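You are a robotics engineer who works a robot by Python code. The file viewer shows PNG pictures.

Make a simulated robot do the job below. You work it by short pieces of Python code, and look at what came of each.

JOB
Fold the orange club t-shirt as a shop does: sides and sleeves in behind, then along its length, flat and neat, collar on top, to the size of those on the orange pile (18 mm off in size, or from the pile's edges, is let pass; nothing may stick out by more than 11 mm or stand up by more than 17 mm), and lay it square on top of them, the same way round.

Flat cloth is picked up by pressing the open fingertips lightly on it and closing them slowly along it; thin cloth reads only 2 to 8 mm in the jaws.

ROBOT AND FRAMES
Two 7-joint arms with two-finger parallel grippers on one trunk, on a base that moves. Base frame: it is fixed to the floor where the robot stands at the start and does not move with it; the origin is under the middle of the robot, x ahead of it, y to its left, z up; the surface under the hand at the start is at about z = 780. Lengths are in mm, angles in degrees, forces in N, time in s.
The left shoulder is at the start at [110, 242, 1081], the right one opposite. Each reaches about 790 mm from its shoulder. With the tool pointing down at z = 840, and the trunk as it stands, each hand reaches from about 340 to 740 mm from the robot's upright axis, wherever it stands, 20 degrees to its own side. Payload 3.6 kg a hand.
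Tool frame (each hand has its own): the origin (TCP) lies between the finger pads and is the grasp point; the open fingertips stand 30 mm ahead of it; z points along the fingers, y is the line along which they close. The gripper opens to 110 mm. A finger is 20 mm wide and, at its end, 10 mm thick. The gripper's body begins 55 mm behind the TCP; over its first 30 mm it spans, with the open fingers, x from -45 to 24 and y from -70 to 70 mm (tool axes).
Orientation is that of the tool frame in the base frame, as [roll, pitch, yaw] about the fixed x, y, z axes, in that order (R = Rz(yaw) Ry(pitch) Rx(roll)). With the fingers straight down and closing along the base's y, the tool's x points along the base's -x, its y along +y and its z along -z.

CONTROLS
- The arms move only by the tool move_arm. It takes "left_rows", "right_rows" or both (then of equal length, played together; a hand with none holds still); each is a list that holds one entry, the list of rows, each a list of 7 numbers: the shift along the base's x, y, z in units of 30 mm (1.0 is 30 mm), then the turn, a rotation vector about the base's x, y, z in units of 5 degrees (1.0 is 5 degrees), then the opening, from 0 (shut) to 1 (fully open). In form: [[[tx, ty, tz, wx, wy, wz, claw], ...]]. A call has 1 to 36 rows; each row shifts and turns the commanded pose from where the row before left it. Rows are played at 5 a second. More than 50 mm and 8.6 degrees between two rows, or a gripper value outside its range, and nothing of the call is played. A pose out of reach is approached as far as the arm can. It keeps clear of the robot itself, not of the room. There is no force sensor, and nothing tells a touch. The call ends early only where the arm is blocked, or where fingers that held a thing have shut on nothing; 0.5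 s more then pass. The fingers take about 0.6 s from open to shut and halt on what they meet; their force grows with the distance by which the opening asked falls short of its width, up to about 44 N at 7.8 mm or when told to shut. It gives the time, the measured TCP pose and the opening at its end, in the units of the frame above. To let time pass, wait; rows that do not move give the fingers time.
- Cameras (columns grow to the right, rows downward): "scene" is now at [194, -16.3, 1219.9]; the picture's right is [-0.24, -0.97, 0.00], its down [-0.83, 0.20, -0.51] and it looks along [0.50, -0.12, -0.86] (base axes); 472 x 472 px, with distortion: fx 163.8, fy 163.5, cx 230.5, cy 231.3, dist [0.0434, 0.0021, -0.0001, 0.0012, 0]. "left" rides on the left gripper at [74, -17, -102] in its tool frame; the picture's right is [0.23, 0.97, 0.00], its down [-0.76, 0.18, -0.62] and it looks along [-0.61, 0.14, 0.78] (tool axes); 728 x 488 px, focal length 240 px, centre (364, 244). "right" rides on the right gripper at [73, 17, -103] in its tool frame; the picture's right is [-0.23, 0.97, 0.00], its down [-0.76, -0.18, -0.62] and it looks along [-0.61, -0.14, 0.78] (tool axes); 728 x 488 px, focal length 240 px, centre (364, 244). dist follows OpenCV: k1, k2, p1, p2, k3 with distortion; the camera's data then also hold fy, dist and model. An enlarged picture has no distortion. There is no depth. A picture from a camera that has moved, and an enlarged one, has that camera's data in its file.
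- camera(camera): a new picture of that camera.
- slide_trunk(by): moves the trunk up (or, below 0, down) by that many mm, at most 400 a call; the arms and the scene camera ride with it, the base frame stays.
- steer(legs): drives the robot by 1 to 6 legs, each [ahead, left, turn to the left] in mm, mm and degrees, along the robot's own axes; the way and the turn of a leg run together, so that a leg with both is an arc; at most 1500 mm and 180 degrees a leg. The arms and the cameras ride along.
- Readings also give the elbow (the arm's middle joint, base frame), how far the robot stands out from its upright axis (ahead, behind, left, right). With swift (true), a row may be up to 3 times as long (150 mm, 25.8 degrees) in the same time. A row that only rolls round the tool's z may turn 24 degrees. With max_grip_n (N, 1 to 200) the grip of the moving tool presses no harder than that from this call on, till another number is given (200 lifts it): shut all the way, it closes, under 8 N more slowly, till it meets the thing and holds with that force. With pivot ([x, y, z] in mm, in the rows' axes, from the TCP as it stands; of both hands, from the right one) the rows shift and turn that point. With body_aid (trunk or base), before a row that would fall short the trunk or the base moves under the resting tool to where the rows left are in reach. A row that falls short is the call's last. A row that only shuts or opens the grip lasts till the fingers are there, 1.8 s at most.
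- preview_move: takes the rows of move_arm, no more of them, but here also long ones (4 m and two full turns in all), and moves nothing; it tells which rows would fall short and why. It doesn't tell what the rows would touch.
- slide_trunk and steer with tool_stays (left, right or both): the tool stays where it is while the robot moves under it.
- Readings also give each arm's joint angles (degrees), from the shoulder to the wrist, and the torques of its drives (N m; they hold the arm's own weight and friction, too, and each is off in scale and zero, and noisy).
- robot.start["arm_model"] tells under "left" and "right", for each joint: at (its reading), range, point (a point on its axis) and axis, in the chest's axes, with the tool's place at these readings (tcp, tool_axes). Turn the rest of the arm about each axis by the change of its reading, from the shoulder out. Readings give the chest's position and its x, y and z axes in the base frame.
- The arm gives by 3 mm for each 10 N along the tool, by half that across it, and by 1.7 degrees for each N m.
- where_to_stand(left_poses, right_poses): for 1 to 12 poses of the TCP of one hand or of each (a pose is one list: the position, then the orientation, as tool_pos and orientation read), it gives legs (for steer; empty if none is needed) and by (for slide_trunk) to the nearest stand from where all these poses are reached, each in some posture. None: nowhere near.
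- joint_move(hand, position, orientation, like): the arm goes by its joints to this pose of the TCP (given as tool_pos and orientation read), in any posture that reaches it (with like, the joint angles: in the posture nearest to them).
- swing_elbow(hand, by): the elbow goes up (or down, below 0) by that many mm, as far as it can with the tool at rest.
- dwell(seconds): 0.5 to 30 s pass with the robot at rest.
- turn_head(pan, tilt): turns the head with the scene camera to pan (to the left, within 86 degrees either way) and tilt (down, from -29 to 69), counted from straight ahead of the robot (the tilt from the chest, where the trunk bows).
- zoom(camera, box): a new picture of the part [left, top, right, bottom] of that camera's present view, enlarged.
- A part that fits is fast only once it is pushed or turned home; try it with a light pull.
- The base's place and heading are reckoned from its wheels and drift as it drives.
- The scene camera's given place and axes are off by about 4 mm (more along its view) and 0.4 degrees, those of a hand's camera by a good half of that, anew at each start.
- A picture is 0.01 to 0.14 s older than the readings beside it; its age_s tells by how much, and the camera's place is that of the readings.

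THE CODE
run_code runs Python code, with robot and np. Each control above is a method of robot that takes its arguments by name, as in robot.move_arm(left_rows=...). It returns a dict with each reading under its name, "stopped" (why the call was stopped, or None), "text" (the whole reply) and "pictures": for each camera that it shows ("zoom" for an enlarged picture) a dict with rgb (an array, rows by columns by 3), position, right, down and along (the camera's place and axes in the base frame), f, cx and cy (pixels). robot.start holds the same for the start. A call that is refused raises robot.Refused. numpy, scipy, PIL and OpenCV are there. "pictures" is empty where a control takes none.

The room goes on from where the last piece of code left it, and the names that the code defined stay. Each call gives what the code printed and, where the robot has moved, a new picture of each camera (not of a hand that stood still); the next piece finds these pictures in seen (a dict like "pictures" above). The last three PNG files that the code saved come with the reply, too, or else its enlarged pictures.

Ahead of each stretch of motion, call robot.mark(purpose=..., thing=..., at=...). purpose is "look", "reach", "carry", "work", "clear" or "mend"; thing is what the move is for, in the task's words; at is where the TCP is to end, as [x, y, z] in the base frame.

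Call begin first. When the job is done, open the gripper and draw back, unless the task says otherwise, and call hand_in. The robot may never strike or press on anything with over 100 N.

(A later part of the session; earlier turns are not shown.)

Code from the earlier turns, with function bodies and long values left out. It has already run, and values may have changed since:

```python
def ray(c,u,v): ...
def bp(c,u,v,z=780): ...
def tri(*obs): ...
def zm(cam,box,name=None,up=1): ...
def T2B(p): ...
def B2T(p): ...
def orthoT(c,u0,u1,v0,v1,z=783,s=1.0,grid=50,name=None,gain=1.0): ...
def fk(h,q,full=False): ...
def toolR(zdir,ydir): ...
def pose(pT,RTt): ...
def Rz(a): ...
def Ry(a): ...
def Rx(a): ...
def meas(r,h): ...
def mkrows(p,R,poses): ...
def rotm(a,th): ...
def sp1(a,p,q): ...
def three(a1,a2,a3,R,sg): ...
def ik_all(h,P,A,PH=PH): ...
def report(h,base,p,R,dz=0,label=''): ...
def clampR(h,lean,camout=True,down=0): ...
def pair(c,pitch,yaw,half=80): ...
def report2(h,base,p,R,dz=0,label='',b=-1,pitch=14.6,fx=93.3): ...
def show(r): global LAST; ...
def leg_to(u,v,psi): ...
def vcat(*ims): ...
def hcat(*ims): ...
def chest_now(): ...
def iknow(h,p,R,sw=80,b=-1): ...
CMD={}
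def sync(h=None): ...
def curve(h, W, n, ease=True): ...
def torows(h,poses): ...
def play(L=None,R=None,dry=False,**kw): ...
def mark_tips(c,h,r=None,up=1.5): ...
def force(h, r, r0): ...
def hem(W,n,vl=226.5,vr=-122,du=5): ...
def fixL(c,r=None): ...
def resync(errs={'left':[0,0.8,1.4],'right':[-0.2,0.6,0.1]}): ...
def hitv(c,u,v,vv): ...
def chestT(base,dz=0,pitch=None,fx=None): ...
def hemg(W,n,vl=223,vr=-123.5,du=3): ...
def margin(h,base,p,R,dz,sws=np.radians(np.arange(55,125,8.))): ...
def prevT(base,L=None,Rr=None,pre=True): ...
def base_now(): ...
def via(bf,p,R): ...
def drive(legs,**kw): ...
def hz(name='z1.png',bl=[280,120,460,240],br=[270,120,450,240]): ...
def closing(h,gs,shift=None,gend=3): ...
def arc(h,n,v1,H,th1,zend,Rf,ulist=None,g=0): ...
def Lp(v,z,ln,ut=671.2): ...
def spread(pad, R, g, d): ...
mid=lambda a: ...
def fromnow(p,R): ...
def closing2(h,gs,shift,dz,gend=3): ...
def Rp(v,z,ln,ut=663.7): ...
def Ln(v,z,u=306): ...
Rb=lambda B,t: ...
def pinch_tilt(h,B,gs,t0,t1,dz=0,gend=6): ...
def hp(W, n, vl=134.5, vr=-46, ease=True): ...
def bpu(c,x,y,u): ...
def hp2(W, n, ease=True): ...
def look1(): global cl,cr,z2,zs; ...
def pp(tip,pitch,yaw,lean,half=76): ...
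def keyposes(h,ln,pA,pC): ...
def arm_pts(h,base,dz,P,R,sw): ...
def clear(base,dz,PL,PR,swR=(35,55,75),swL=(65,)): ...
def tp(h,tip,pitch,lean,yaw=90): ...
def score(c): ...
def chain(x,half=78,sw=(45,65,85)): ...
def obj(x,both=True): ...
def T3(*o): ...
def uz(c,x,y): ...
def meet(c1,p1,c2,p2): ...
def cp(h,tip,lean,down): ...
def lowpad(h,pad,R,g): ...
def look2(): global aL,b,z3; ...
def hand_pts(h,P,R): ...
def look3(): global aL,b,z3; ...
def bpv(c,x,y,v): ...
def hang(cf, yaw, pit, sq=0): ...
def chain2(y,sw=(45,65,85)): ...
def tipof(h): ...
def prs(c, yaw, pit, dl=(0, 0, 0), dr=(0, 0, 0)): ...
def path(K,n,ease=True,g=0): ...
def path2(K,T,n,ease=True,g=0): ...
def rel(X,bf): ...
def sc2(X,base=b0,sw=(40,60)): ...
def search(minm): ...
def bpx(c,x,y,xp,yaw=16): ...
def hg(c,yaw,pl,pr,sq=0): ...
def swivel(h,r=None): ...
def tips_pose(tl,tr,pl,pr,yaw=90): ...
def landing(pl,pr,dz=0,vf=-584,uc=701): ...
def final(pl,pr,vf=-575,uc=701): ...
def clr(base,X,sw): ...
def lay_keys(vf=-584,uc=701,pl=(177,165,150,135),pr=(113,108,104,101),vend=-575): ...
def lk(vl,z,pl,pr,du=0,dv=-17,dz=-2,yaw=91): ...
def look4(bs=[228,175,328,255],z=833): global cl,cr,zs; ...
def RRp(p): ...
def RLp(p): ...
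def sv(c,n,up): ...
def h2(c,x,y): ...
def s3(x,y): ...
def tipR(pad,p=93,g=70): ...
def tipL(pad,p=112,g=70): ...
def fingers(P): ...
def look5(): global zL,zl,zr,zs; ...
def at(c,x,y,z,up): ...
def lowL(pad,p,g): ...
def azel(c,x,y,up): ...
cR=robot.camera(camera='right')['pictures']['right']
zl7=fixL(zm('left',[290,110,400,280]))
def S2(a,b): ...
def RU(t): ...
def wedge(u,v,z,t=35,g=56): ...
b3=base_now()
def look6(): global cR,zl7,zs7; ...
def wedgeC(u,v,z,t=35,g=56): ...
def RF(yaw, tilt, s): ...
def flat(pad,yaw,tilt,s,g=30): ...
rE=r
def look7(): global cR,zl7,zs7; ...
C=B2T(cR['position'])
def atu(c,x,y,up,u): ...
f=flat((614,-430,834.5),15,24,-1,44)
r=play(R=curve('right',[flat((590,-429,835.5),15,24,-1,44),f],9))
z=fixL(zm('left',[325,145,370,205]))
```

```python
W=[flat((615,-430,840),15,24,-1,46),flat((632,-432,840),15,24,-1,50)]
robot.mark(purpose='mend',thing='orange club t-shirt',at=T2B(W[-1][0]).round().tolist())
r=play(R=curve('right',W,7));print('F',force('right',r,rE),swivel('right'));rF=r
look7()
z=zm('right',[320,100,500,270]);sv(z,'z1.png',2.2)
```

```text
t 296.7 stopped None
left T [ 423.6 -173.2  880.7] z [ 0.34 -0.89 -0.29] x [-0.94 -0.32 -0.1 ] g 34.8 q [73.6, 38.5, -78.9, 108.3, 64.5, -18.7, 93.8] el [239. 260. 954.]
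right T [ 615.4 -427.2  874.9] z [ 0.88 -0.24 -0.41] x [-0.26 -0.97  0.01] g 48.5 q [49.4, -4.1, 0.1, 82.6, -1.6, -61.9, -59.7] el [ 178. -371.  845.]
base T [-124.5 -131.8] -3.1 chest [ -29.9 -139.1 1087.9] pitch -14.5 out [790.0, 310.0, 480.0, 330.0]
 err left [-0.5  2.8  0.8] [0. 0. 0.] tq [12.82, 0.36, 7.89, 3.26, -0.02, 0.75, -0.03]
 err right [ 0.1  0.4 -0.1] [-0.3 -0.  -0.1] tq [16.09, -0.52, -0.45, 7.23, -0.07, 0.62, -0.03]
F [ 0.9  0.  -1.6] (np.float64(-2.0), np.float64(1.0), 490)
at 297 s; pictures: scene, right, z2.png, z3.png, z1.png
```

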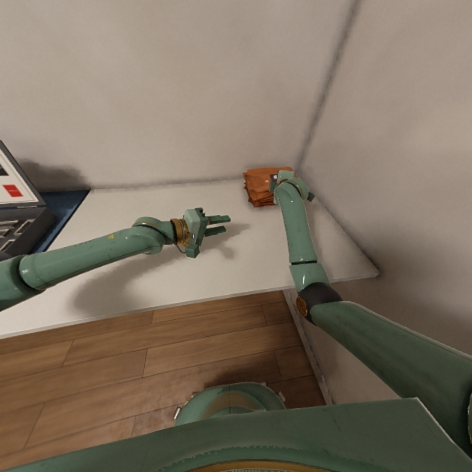

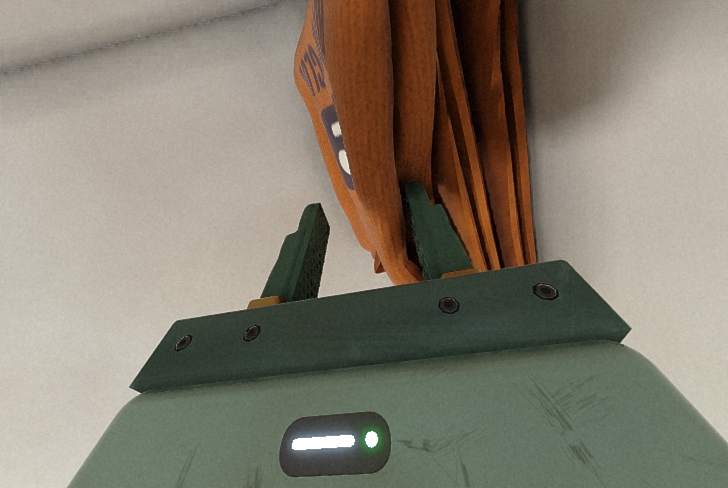

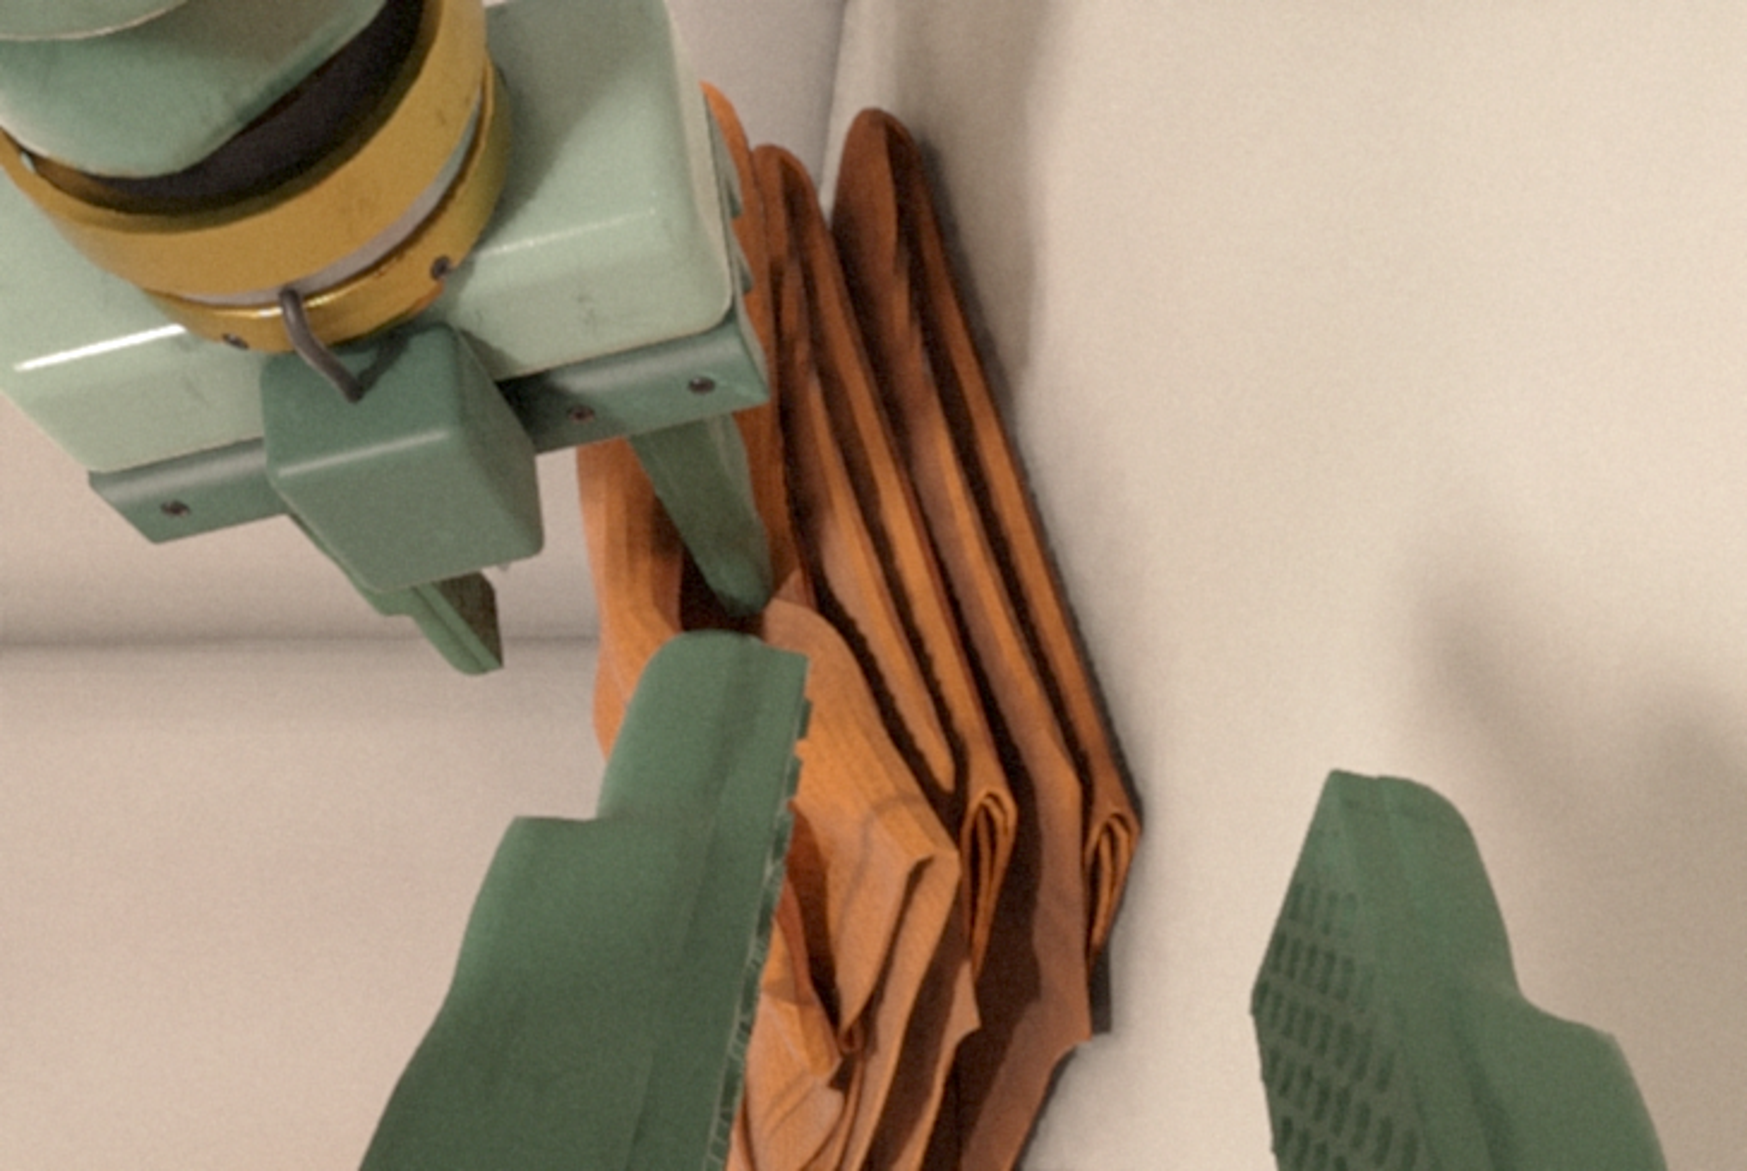

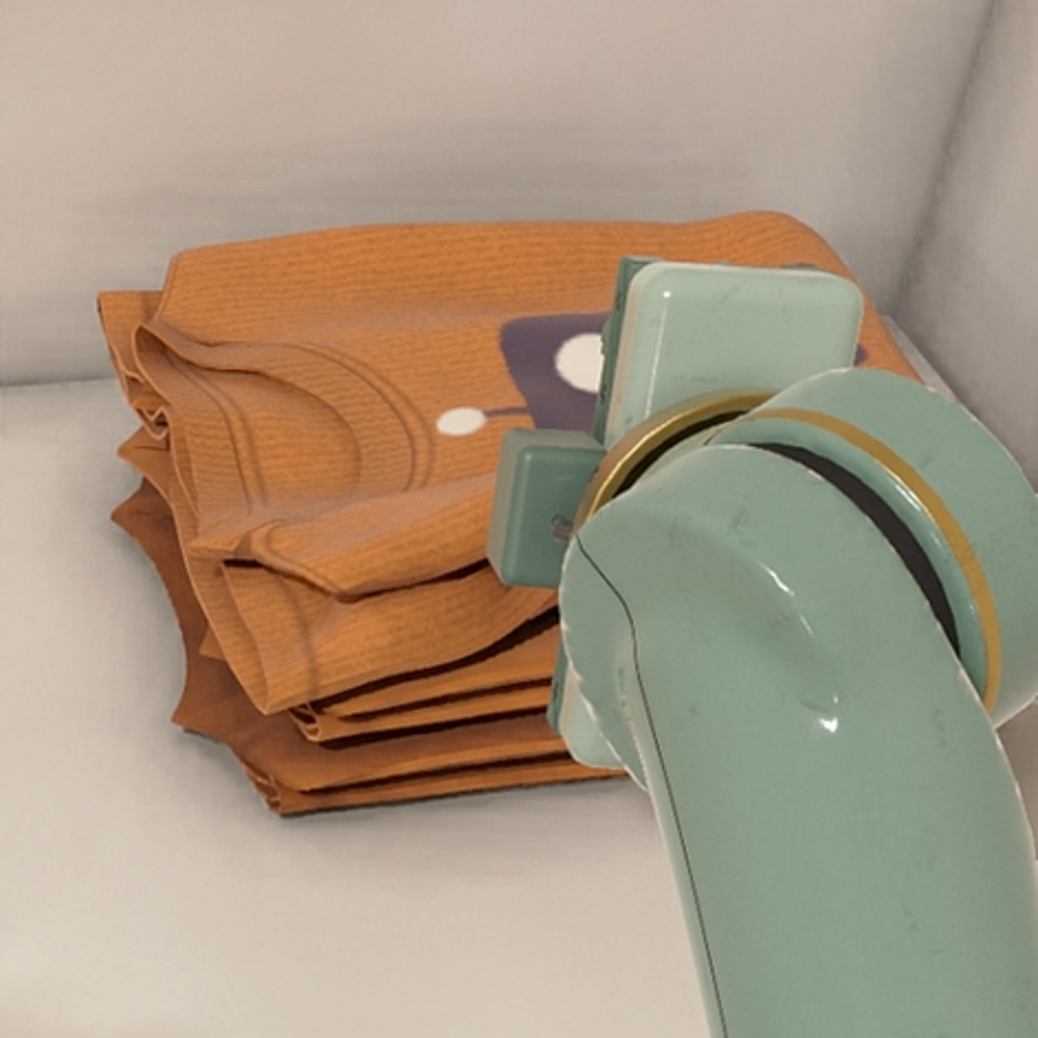

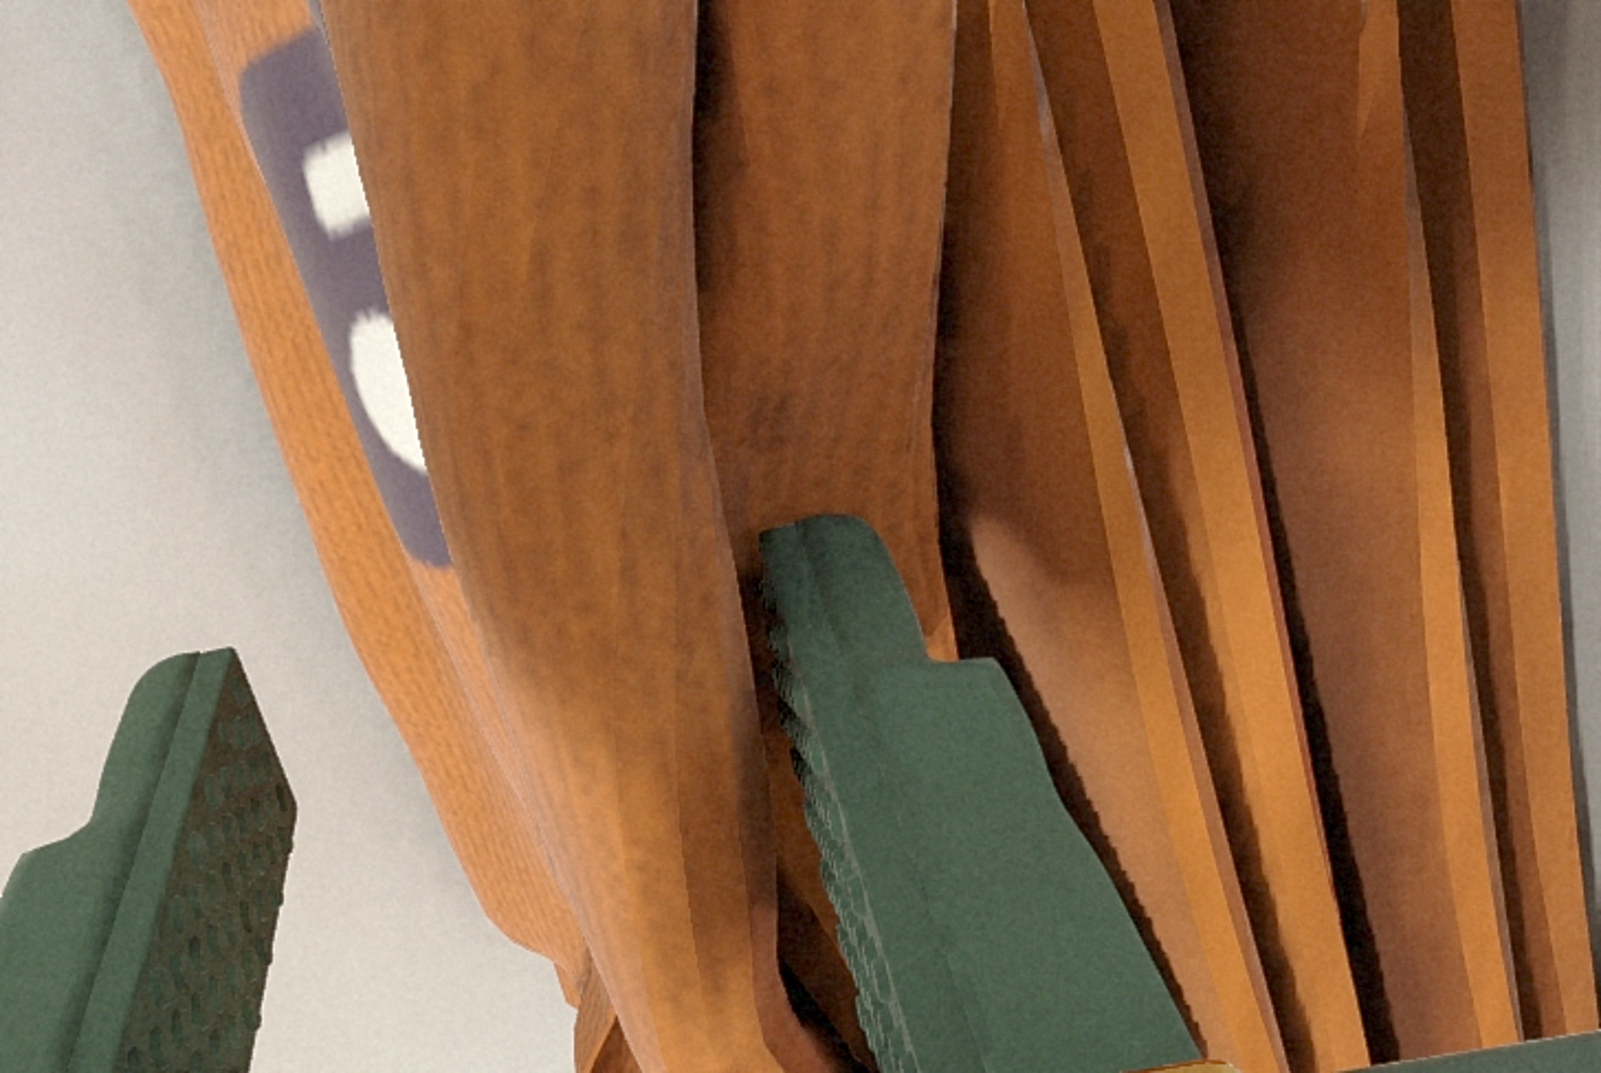

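```python
W=[flat((612,-431,841),15,24,-1,50),flat((585,-430,843),15,24,-1,50)]
robot.mark(purpose='mend',thing='orange club t-shirt',at=T2B(W[-1][0]).round().tolist())
r=play(R=curve('right',W,10));print('F',force('right',r,rE),swivel('right'))
look7()
```

```text
t 299.2 stopped None
left T [ 423.6 -173.1  880.8] z [ 0.34 -0.89 -0.29] x [-0.94 -0.32 -0.1 ] g 34.8 q [73.6, 38.5, -78.9, 108.2, 64.5, -18.7, 93.8] el [239. 260. 954.]
right T [ 568.4 -425.3  878.5] z [ 0.88 -0.24 -0.41] x [-0.26 -0.97  0.  ] g 48.5 q [41.7, -5.2, 0.5, 96.5, 1.4, -68.6, -60.9] el [ 145. -363.  820.]
base T [-124.5 -131.8] -3.1 chest [ -29.9 -139.1 1087.9] pitch -14.5 out [750.0, 310.0, 480.0, 330.0]
 err left [-0.5  2.9  0.9] [0. 0. 0.] tq [12.54, 0.24, 7.91, 3.35, -0.06, 0.7, 0.0]
 err right [0.1 0.2 0.5] [-0.2 -0.  -0.1] tq [13.19, -0.88, -0.72, 6.71, -0.16, 0.75, 0.01]
F [-0.3  0.  -0. ] (np.float64(-4.0), np.float64(2.0), 444)
at 299 s; pictures: scene, right, z1.png, z2.png, z3.png
```

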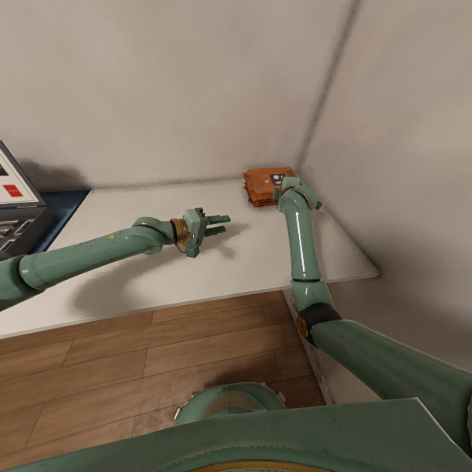

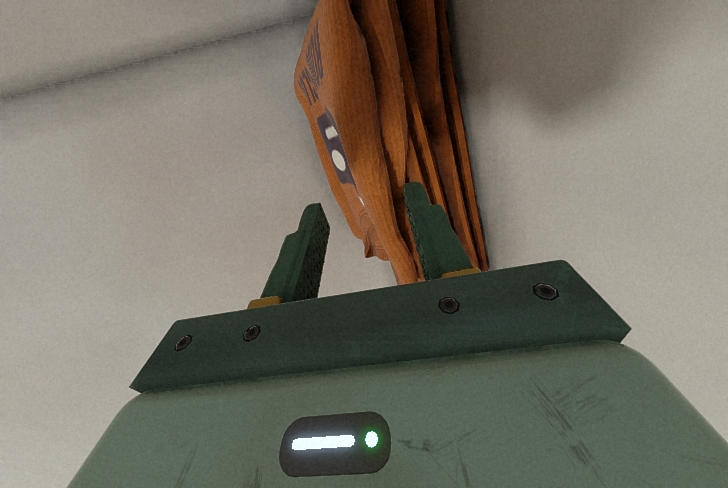

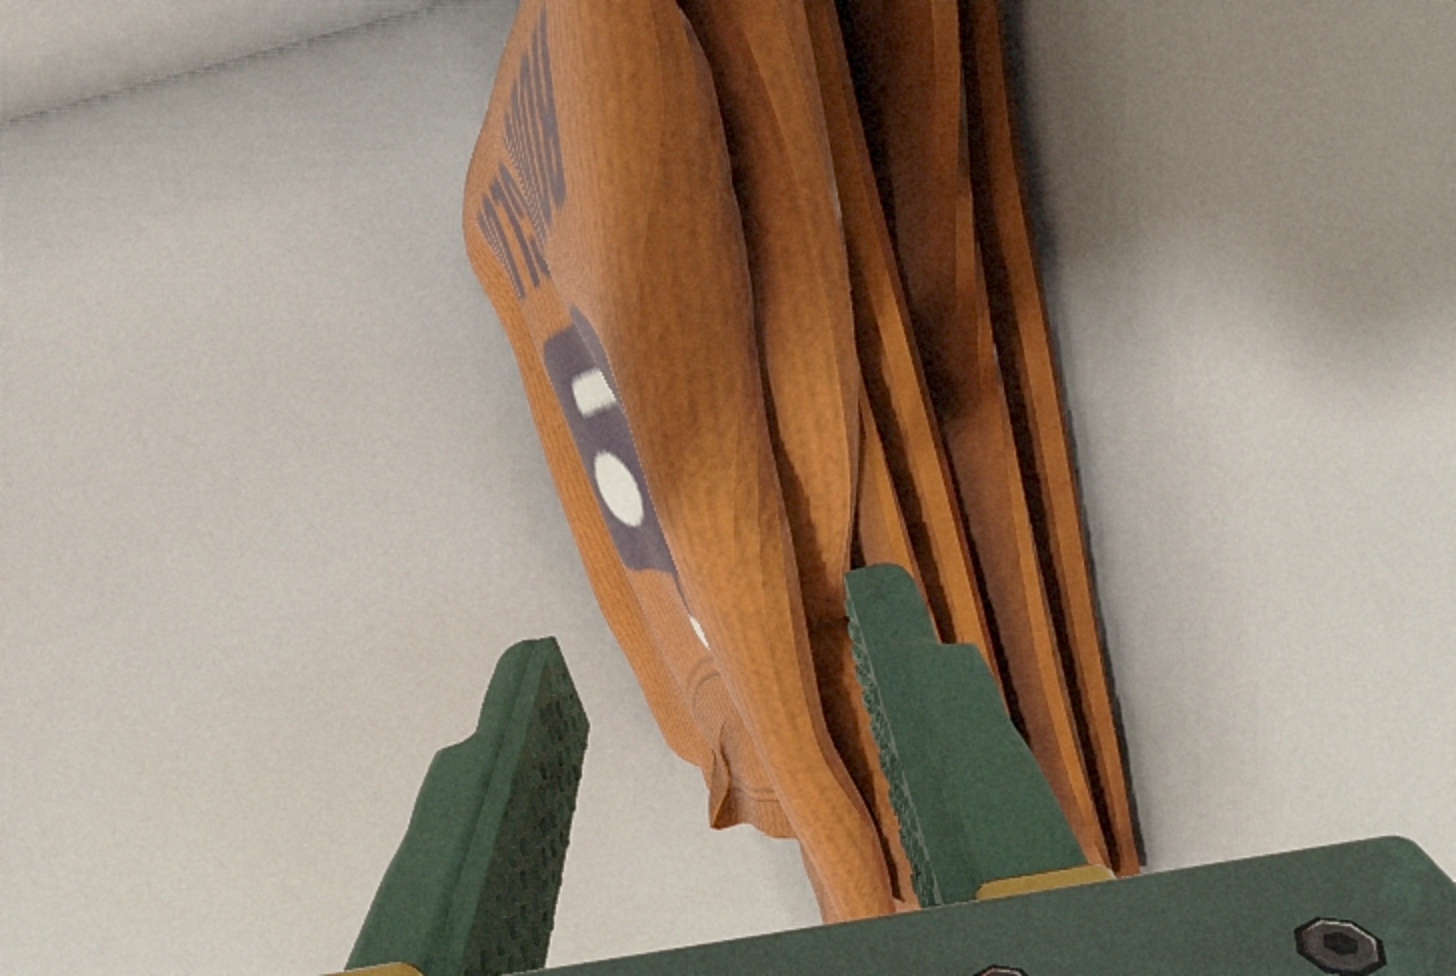

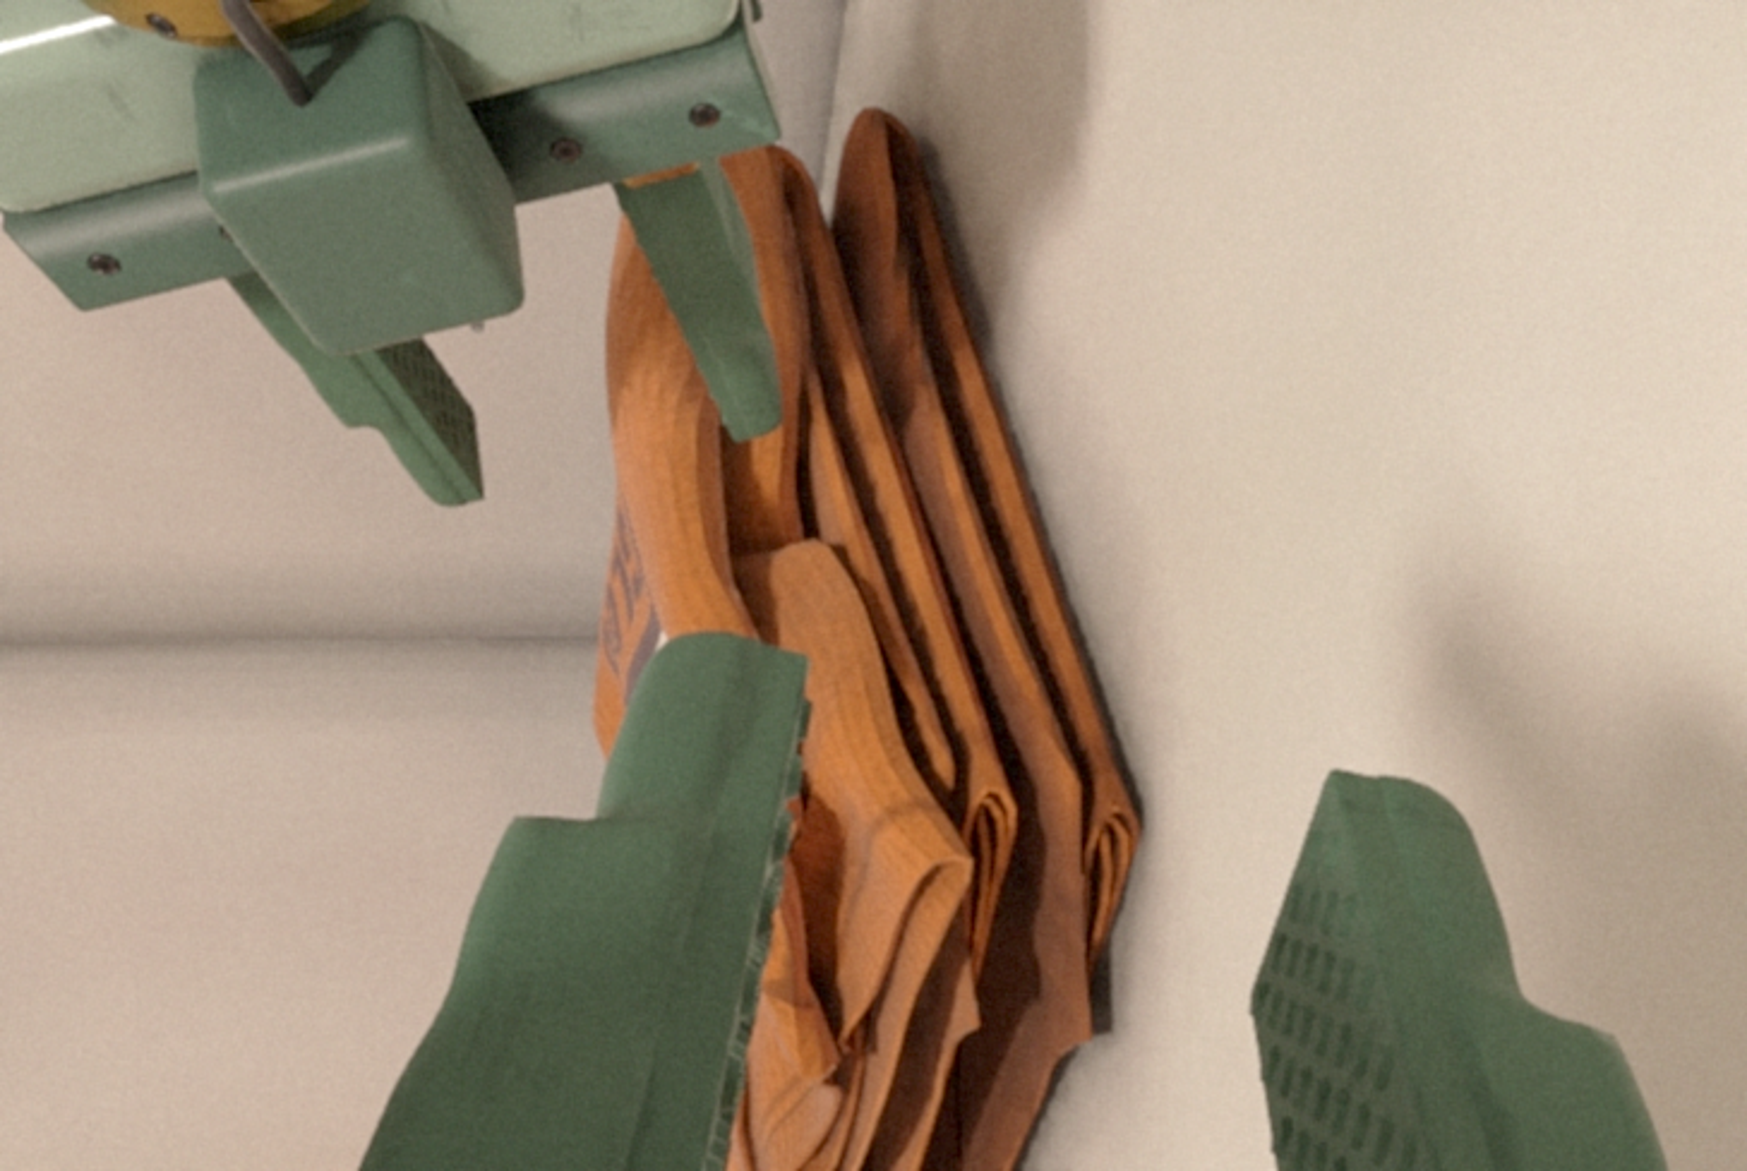

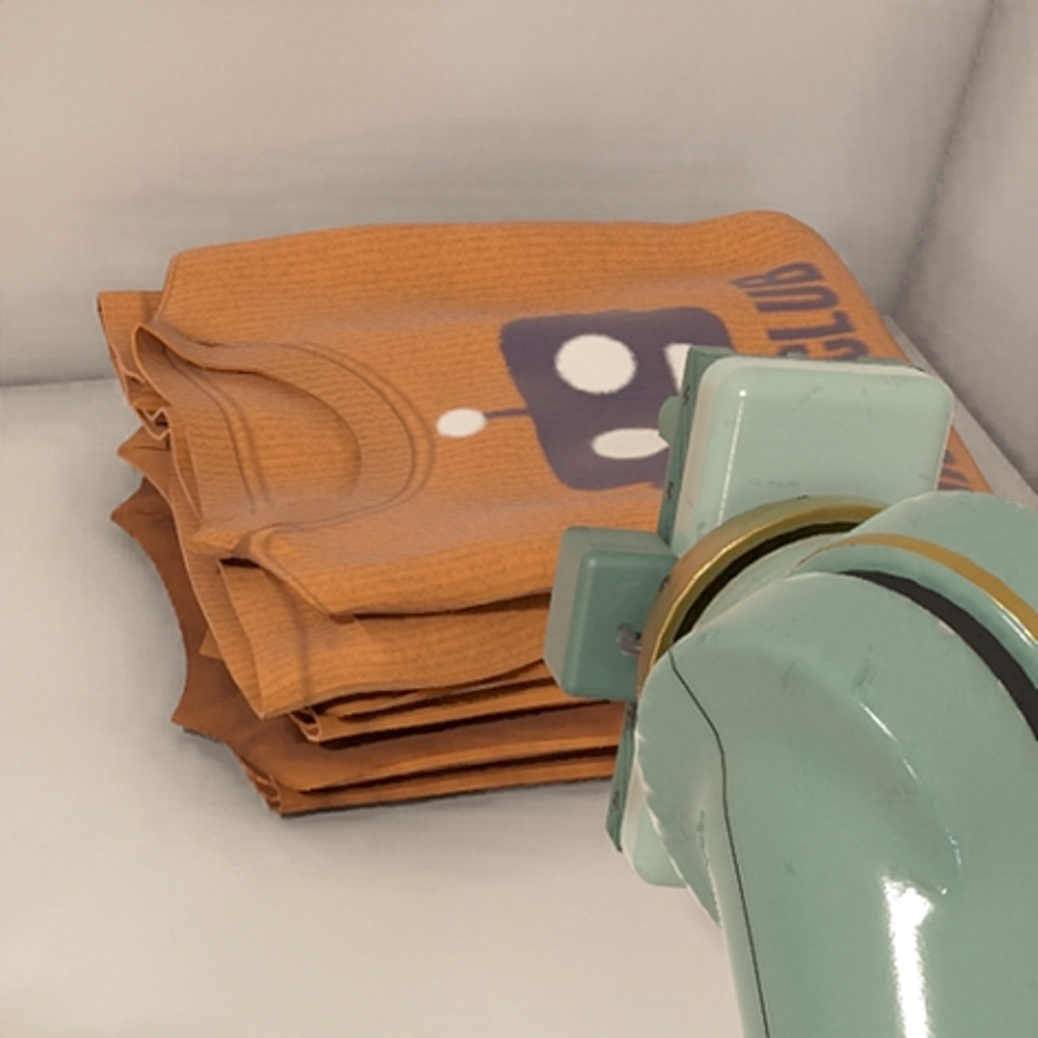

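```python
cRa=robot.camera(camera='right')['pictures']['right'];print(B2T(cRa['position']))
cRz=zm('right',[280,0,480,130]);sv(cRz,'z1.png',2)
zsC=zm('scene',[262,170,312,215]);sv(zsC,'z2.png',2.2)
for p in [(845,600),(857,450),(852,300),(832,170),(805,20)]:
    print('hem edge',p,[at(cR,*p,z,2).tolist() for z in (820,824)])
for p in [(680,570),(620,400),(575,280),(560,170)]:
    print('crest',p,[atu(cR,*p,2,u).tolist() for u in (625,640)])
print('far hump',atu(cR,463,210,2,785))
```

```text
[ 451.7268971  -469.51492036  903.8       ]
hem edge (845, 600) [[630.4, -420.7, 820.0], [621.9, -423.1, 824.0]]
hem edge (857, 450) [[607.7, -453.6, 820.0], [600.3, -454.3, 824.0]]
hem edge (852, 300) [[596.9, -478.1, 820.0], [590.0, -477.7, 824.0]]
hem edge (832, 170) [[593.9, -496.6, 820.0], [587.1, -495.3, 824.0]]
hem edge (805, 20) [[592.0, -515.5, 820.0], [585.3, -513.3, 824.0]]
crest (680, 570) [[625.0, -442.3, 857.0], [640.0, -439.9, 852.9]]
crest (620, 400) [[625.0, -476.7, 857.3], [640.0, -477.4, 853.3]]
crest (575, 280) [[625.0, -498.2, 858.0], [640.0, -500.7, 854.0]]
crest (560, 170) [[625.0, -515.0, 854.0], [640.0, -518.9, 849.7]]
far hump [ 785.  -553.9  844.4]
at 299 s; pictures: z1.png, z2.png
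```

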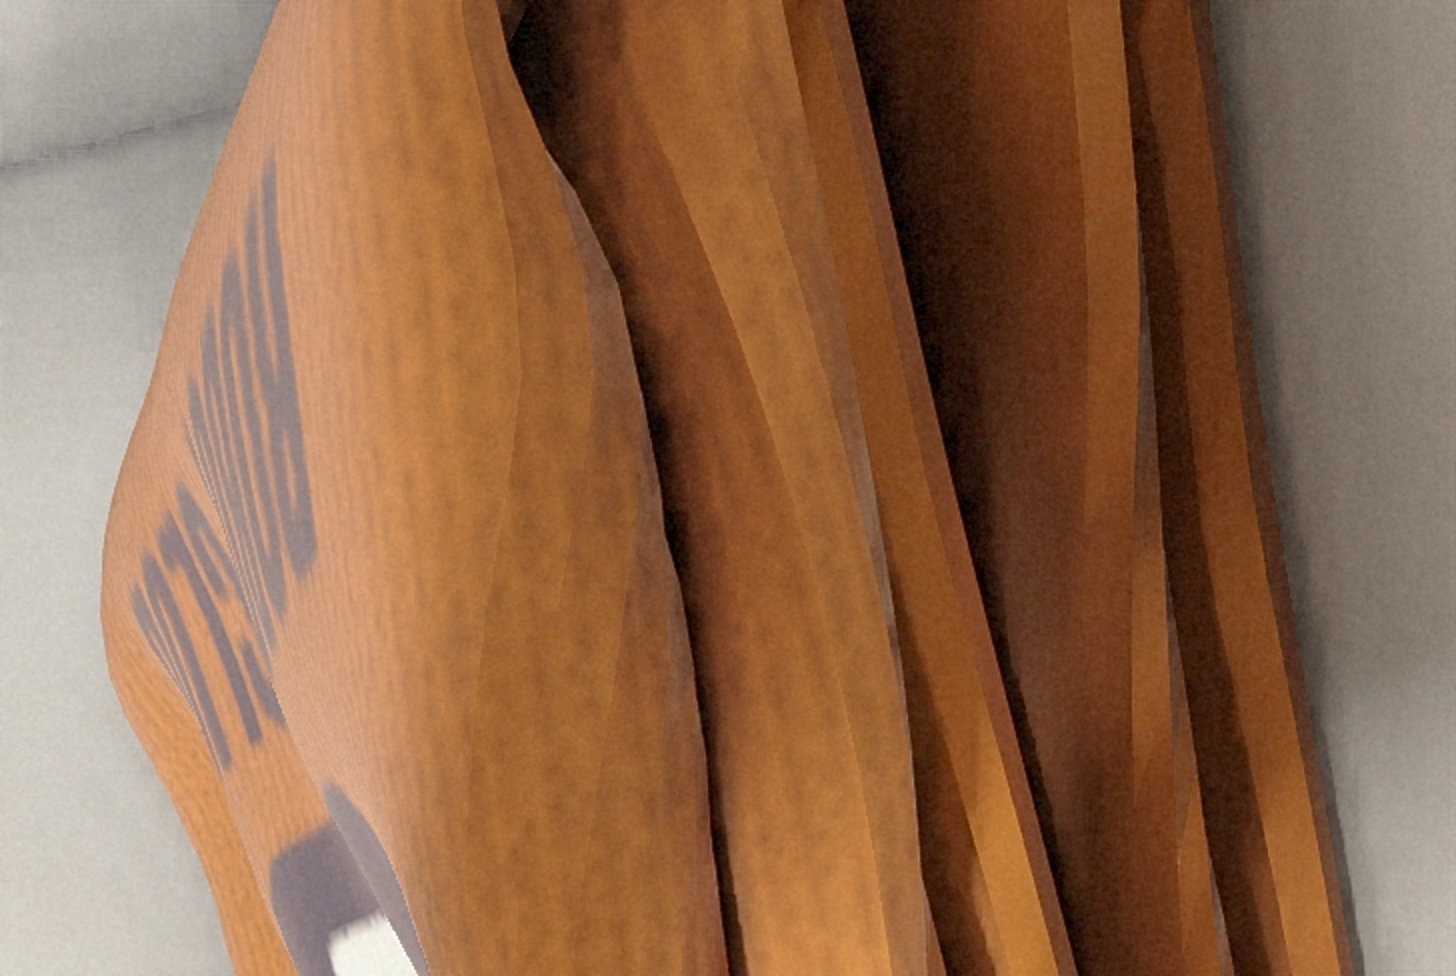

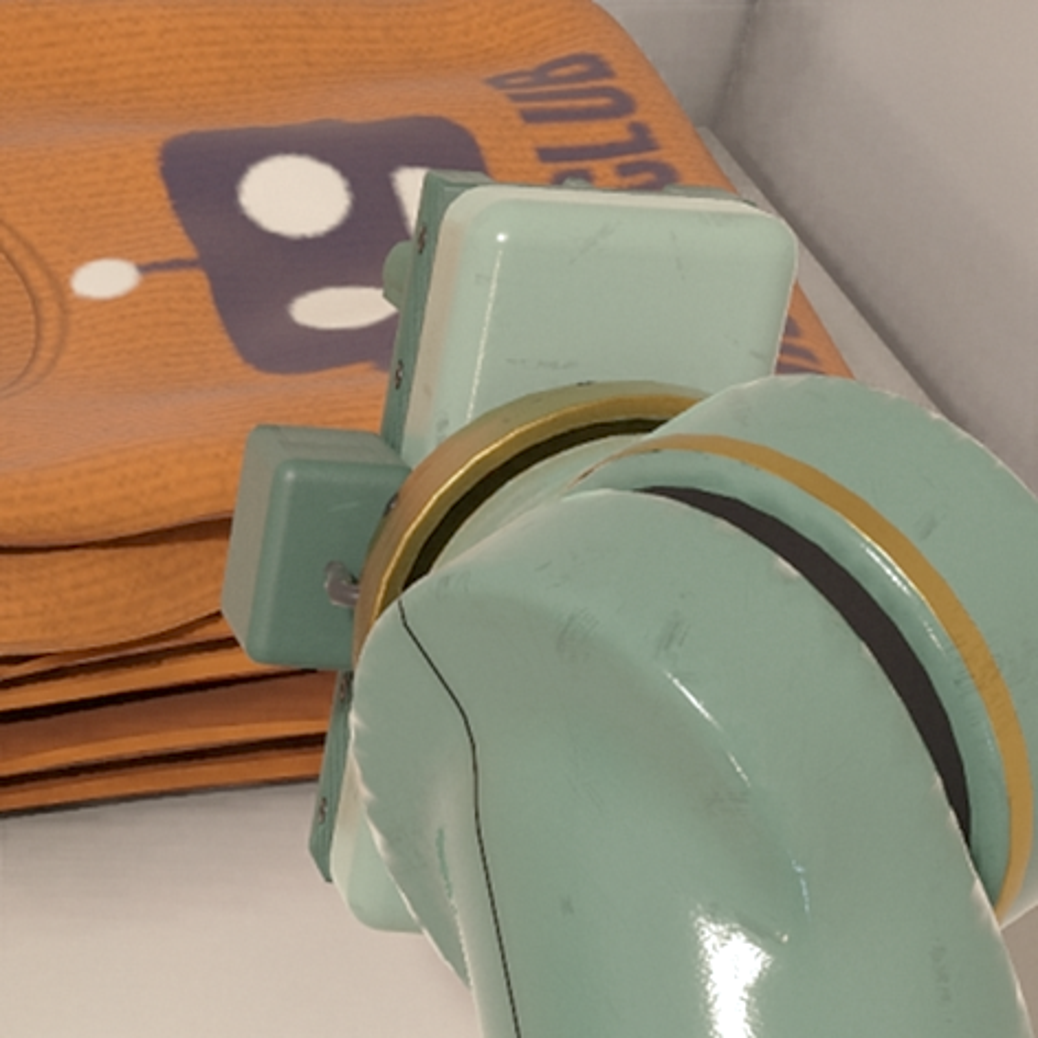

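```python
W=[flat((574,-470,840),15,24,-1,25)+(0.25,),flat((576,-530,834),15,24,-1,0)+(0.6,),flat((584,-534,834),15,24,-1,0)+(0.7,),flat((604,-534,834),15,24,-1,0)+(1,)]
P=curve('right',W,16)
for q in P[::5]: print(clr(b3,{'left':CMD['left'][:2],'right':q[:2]},(0,15))[0].round().tolist(),fingers(q))
robot.mark(purpose='mend',thing='orange club t-shirt',at=T2B(W[-1][0]).round().tolist())
r=play(R=P);print('F',force('right',r,rE),swivel('right'))
look7()
```

```text
[[144.0, 133.0, 247.0, 21.0], [144.0, 133.0, 247.0, 32.0]] [([582.0, -432.0, 838.0], np.float64(833.6)), ([605.0, -438.0, 892.0], np.float64(887.1))]
[[192.0, 77.0, 263.0, 27.0], [192.0, 77.0, 263.0, 38.0]] [([572.0, -489.0, 832.0], np.float64(827.8)), ([583.0, -492.0, 858.0], np.float64(853.1))]
[[231.0, 34.0, 255.0, 31.0], [231.0, 34.0, 255.0, 42.0]] [([584.0, -533.0, 829.0], np.float64(824.9)), ([587.0, -535.0, 839.0], np.float64(834.0))]
[[229.0, 34.0, 237.0, 31.0], [229.0, 34.0, 237.0, 41.0]] [([602.0, -533.0, 829.0], np.float64(824.9)), ([606.0, -535.0, 839.0], np.float64(834.0))]
t 302.8 stopped None
left T [ 423.6 -173.2  880.8] z [ 0.34 -0.89 -0.29] x [-0.94 -0.32 -0.1 ] g 34.8 q [73.6, 38.5, -78.9, 108.3, 64.5, -18.8, 93.9] el [239. 260. 953.]
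right T [ 577.3 -527.1  846. ] z [ 0.88 -0.24 -0.41] x [-0.26 -0.97  0.  ] g 0.0 q [42.2, 7.5, 5.5, 88.0, 13.8, -59.3, -67.9] el [ 143. -434.  823.]
base T [-124.5 -131.8] -3.1 chest [ -29.8 -139.1 1087.7] pitch -14.5 out [750.0, 310.0, 480.0, 430.0]
 err left [-0.5  2.8  0.9] [0. 0. 0.] tq [12.83, 0.52, 7.91, 3.4, -0.05, 0.72, 0.01]
 err right [-0.3 -0.2 -0.2] [-0.1  0.2 -0. ] tq [14.66, 3.3, 0.43, 6.67, -0.06, 0.73, 0.02]
F [-2.8  2.6 -0.2] (np.float64(0.0), np.float64(2.0), 473)
at 303 s; pictures: scene, right, z1.png, z2.png, z3.png
```

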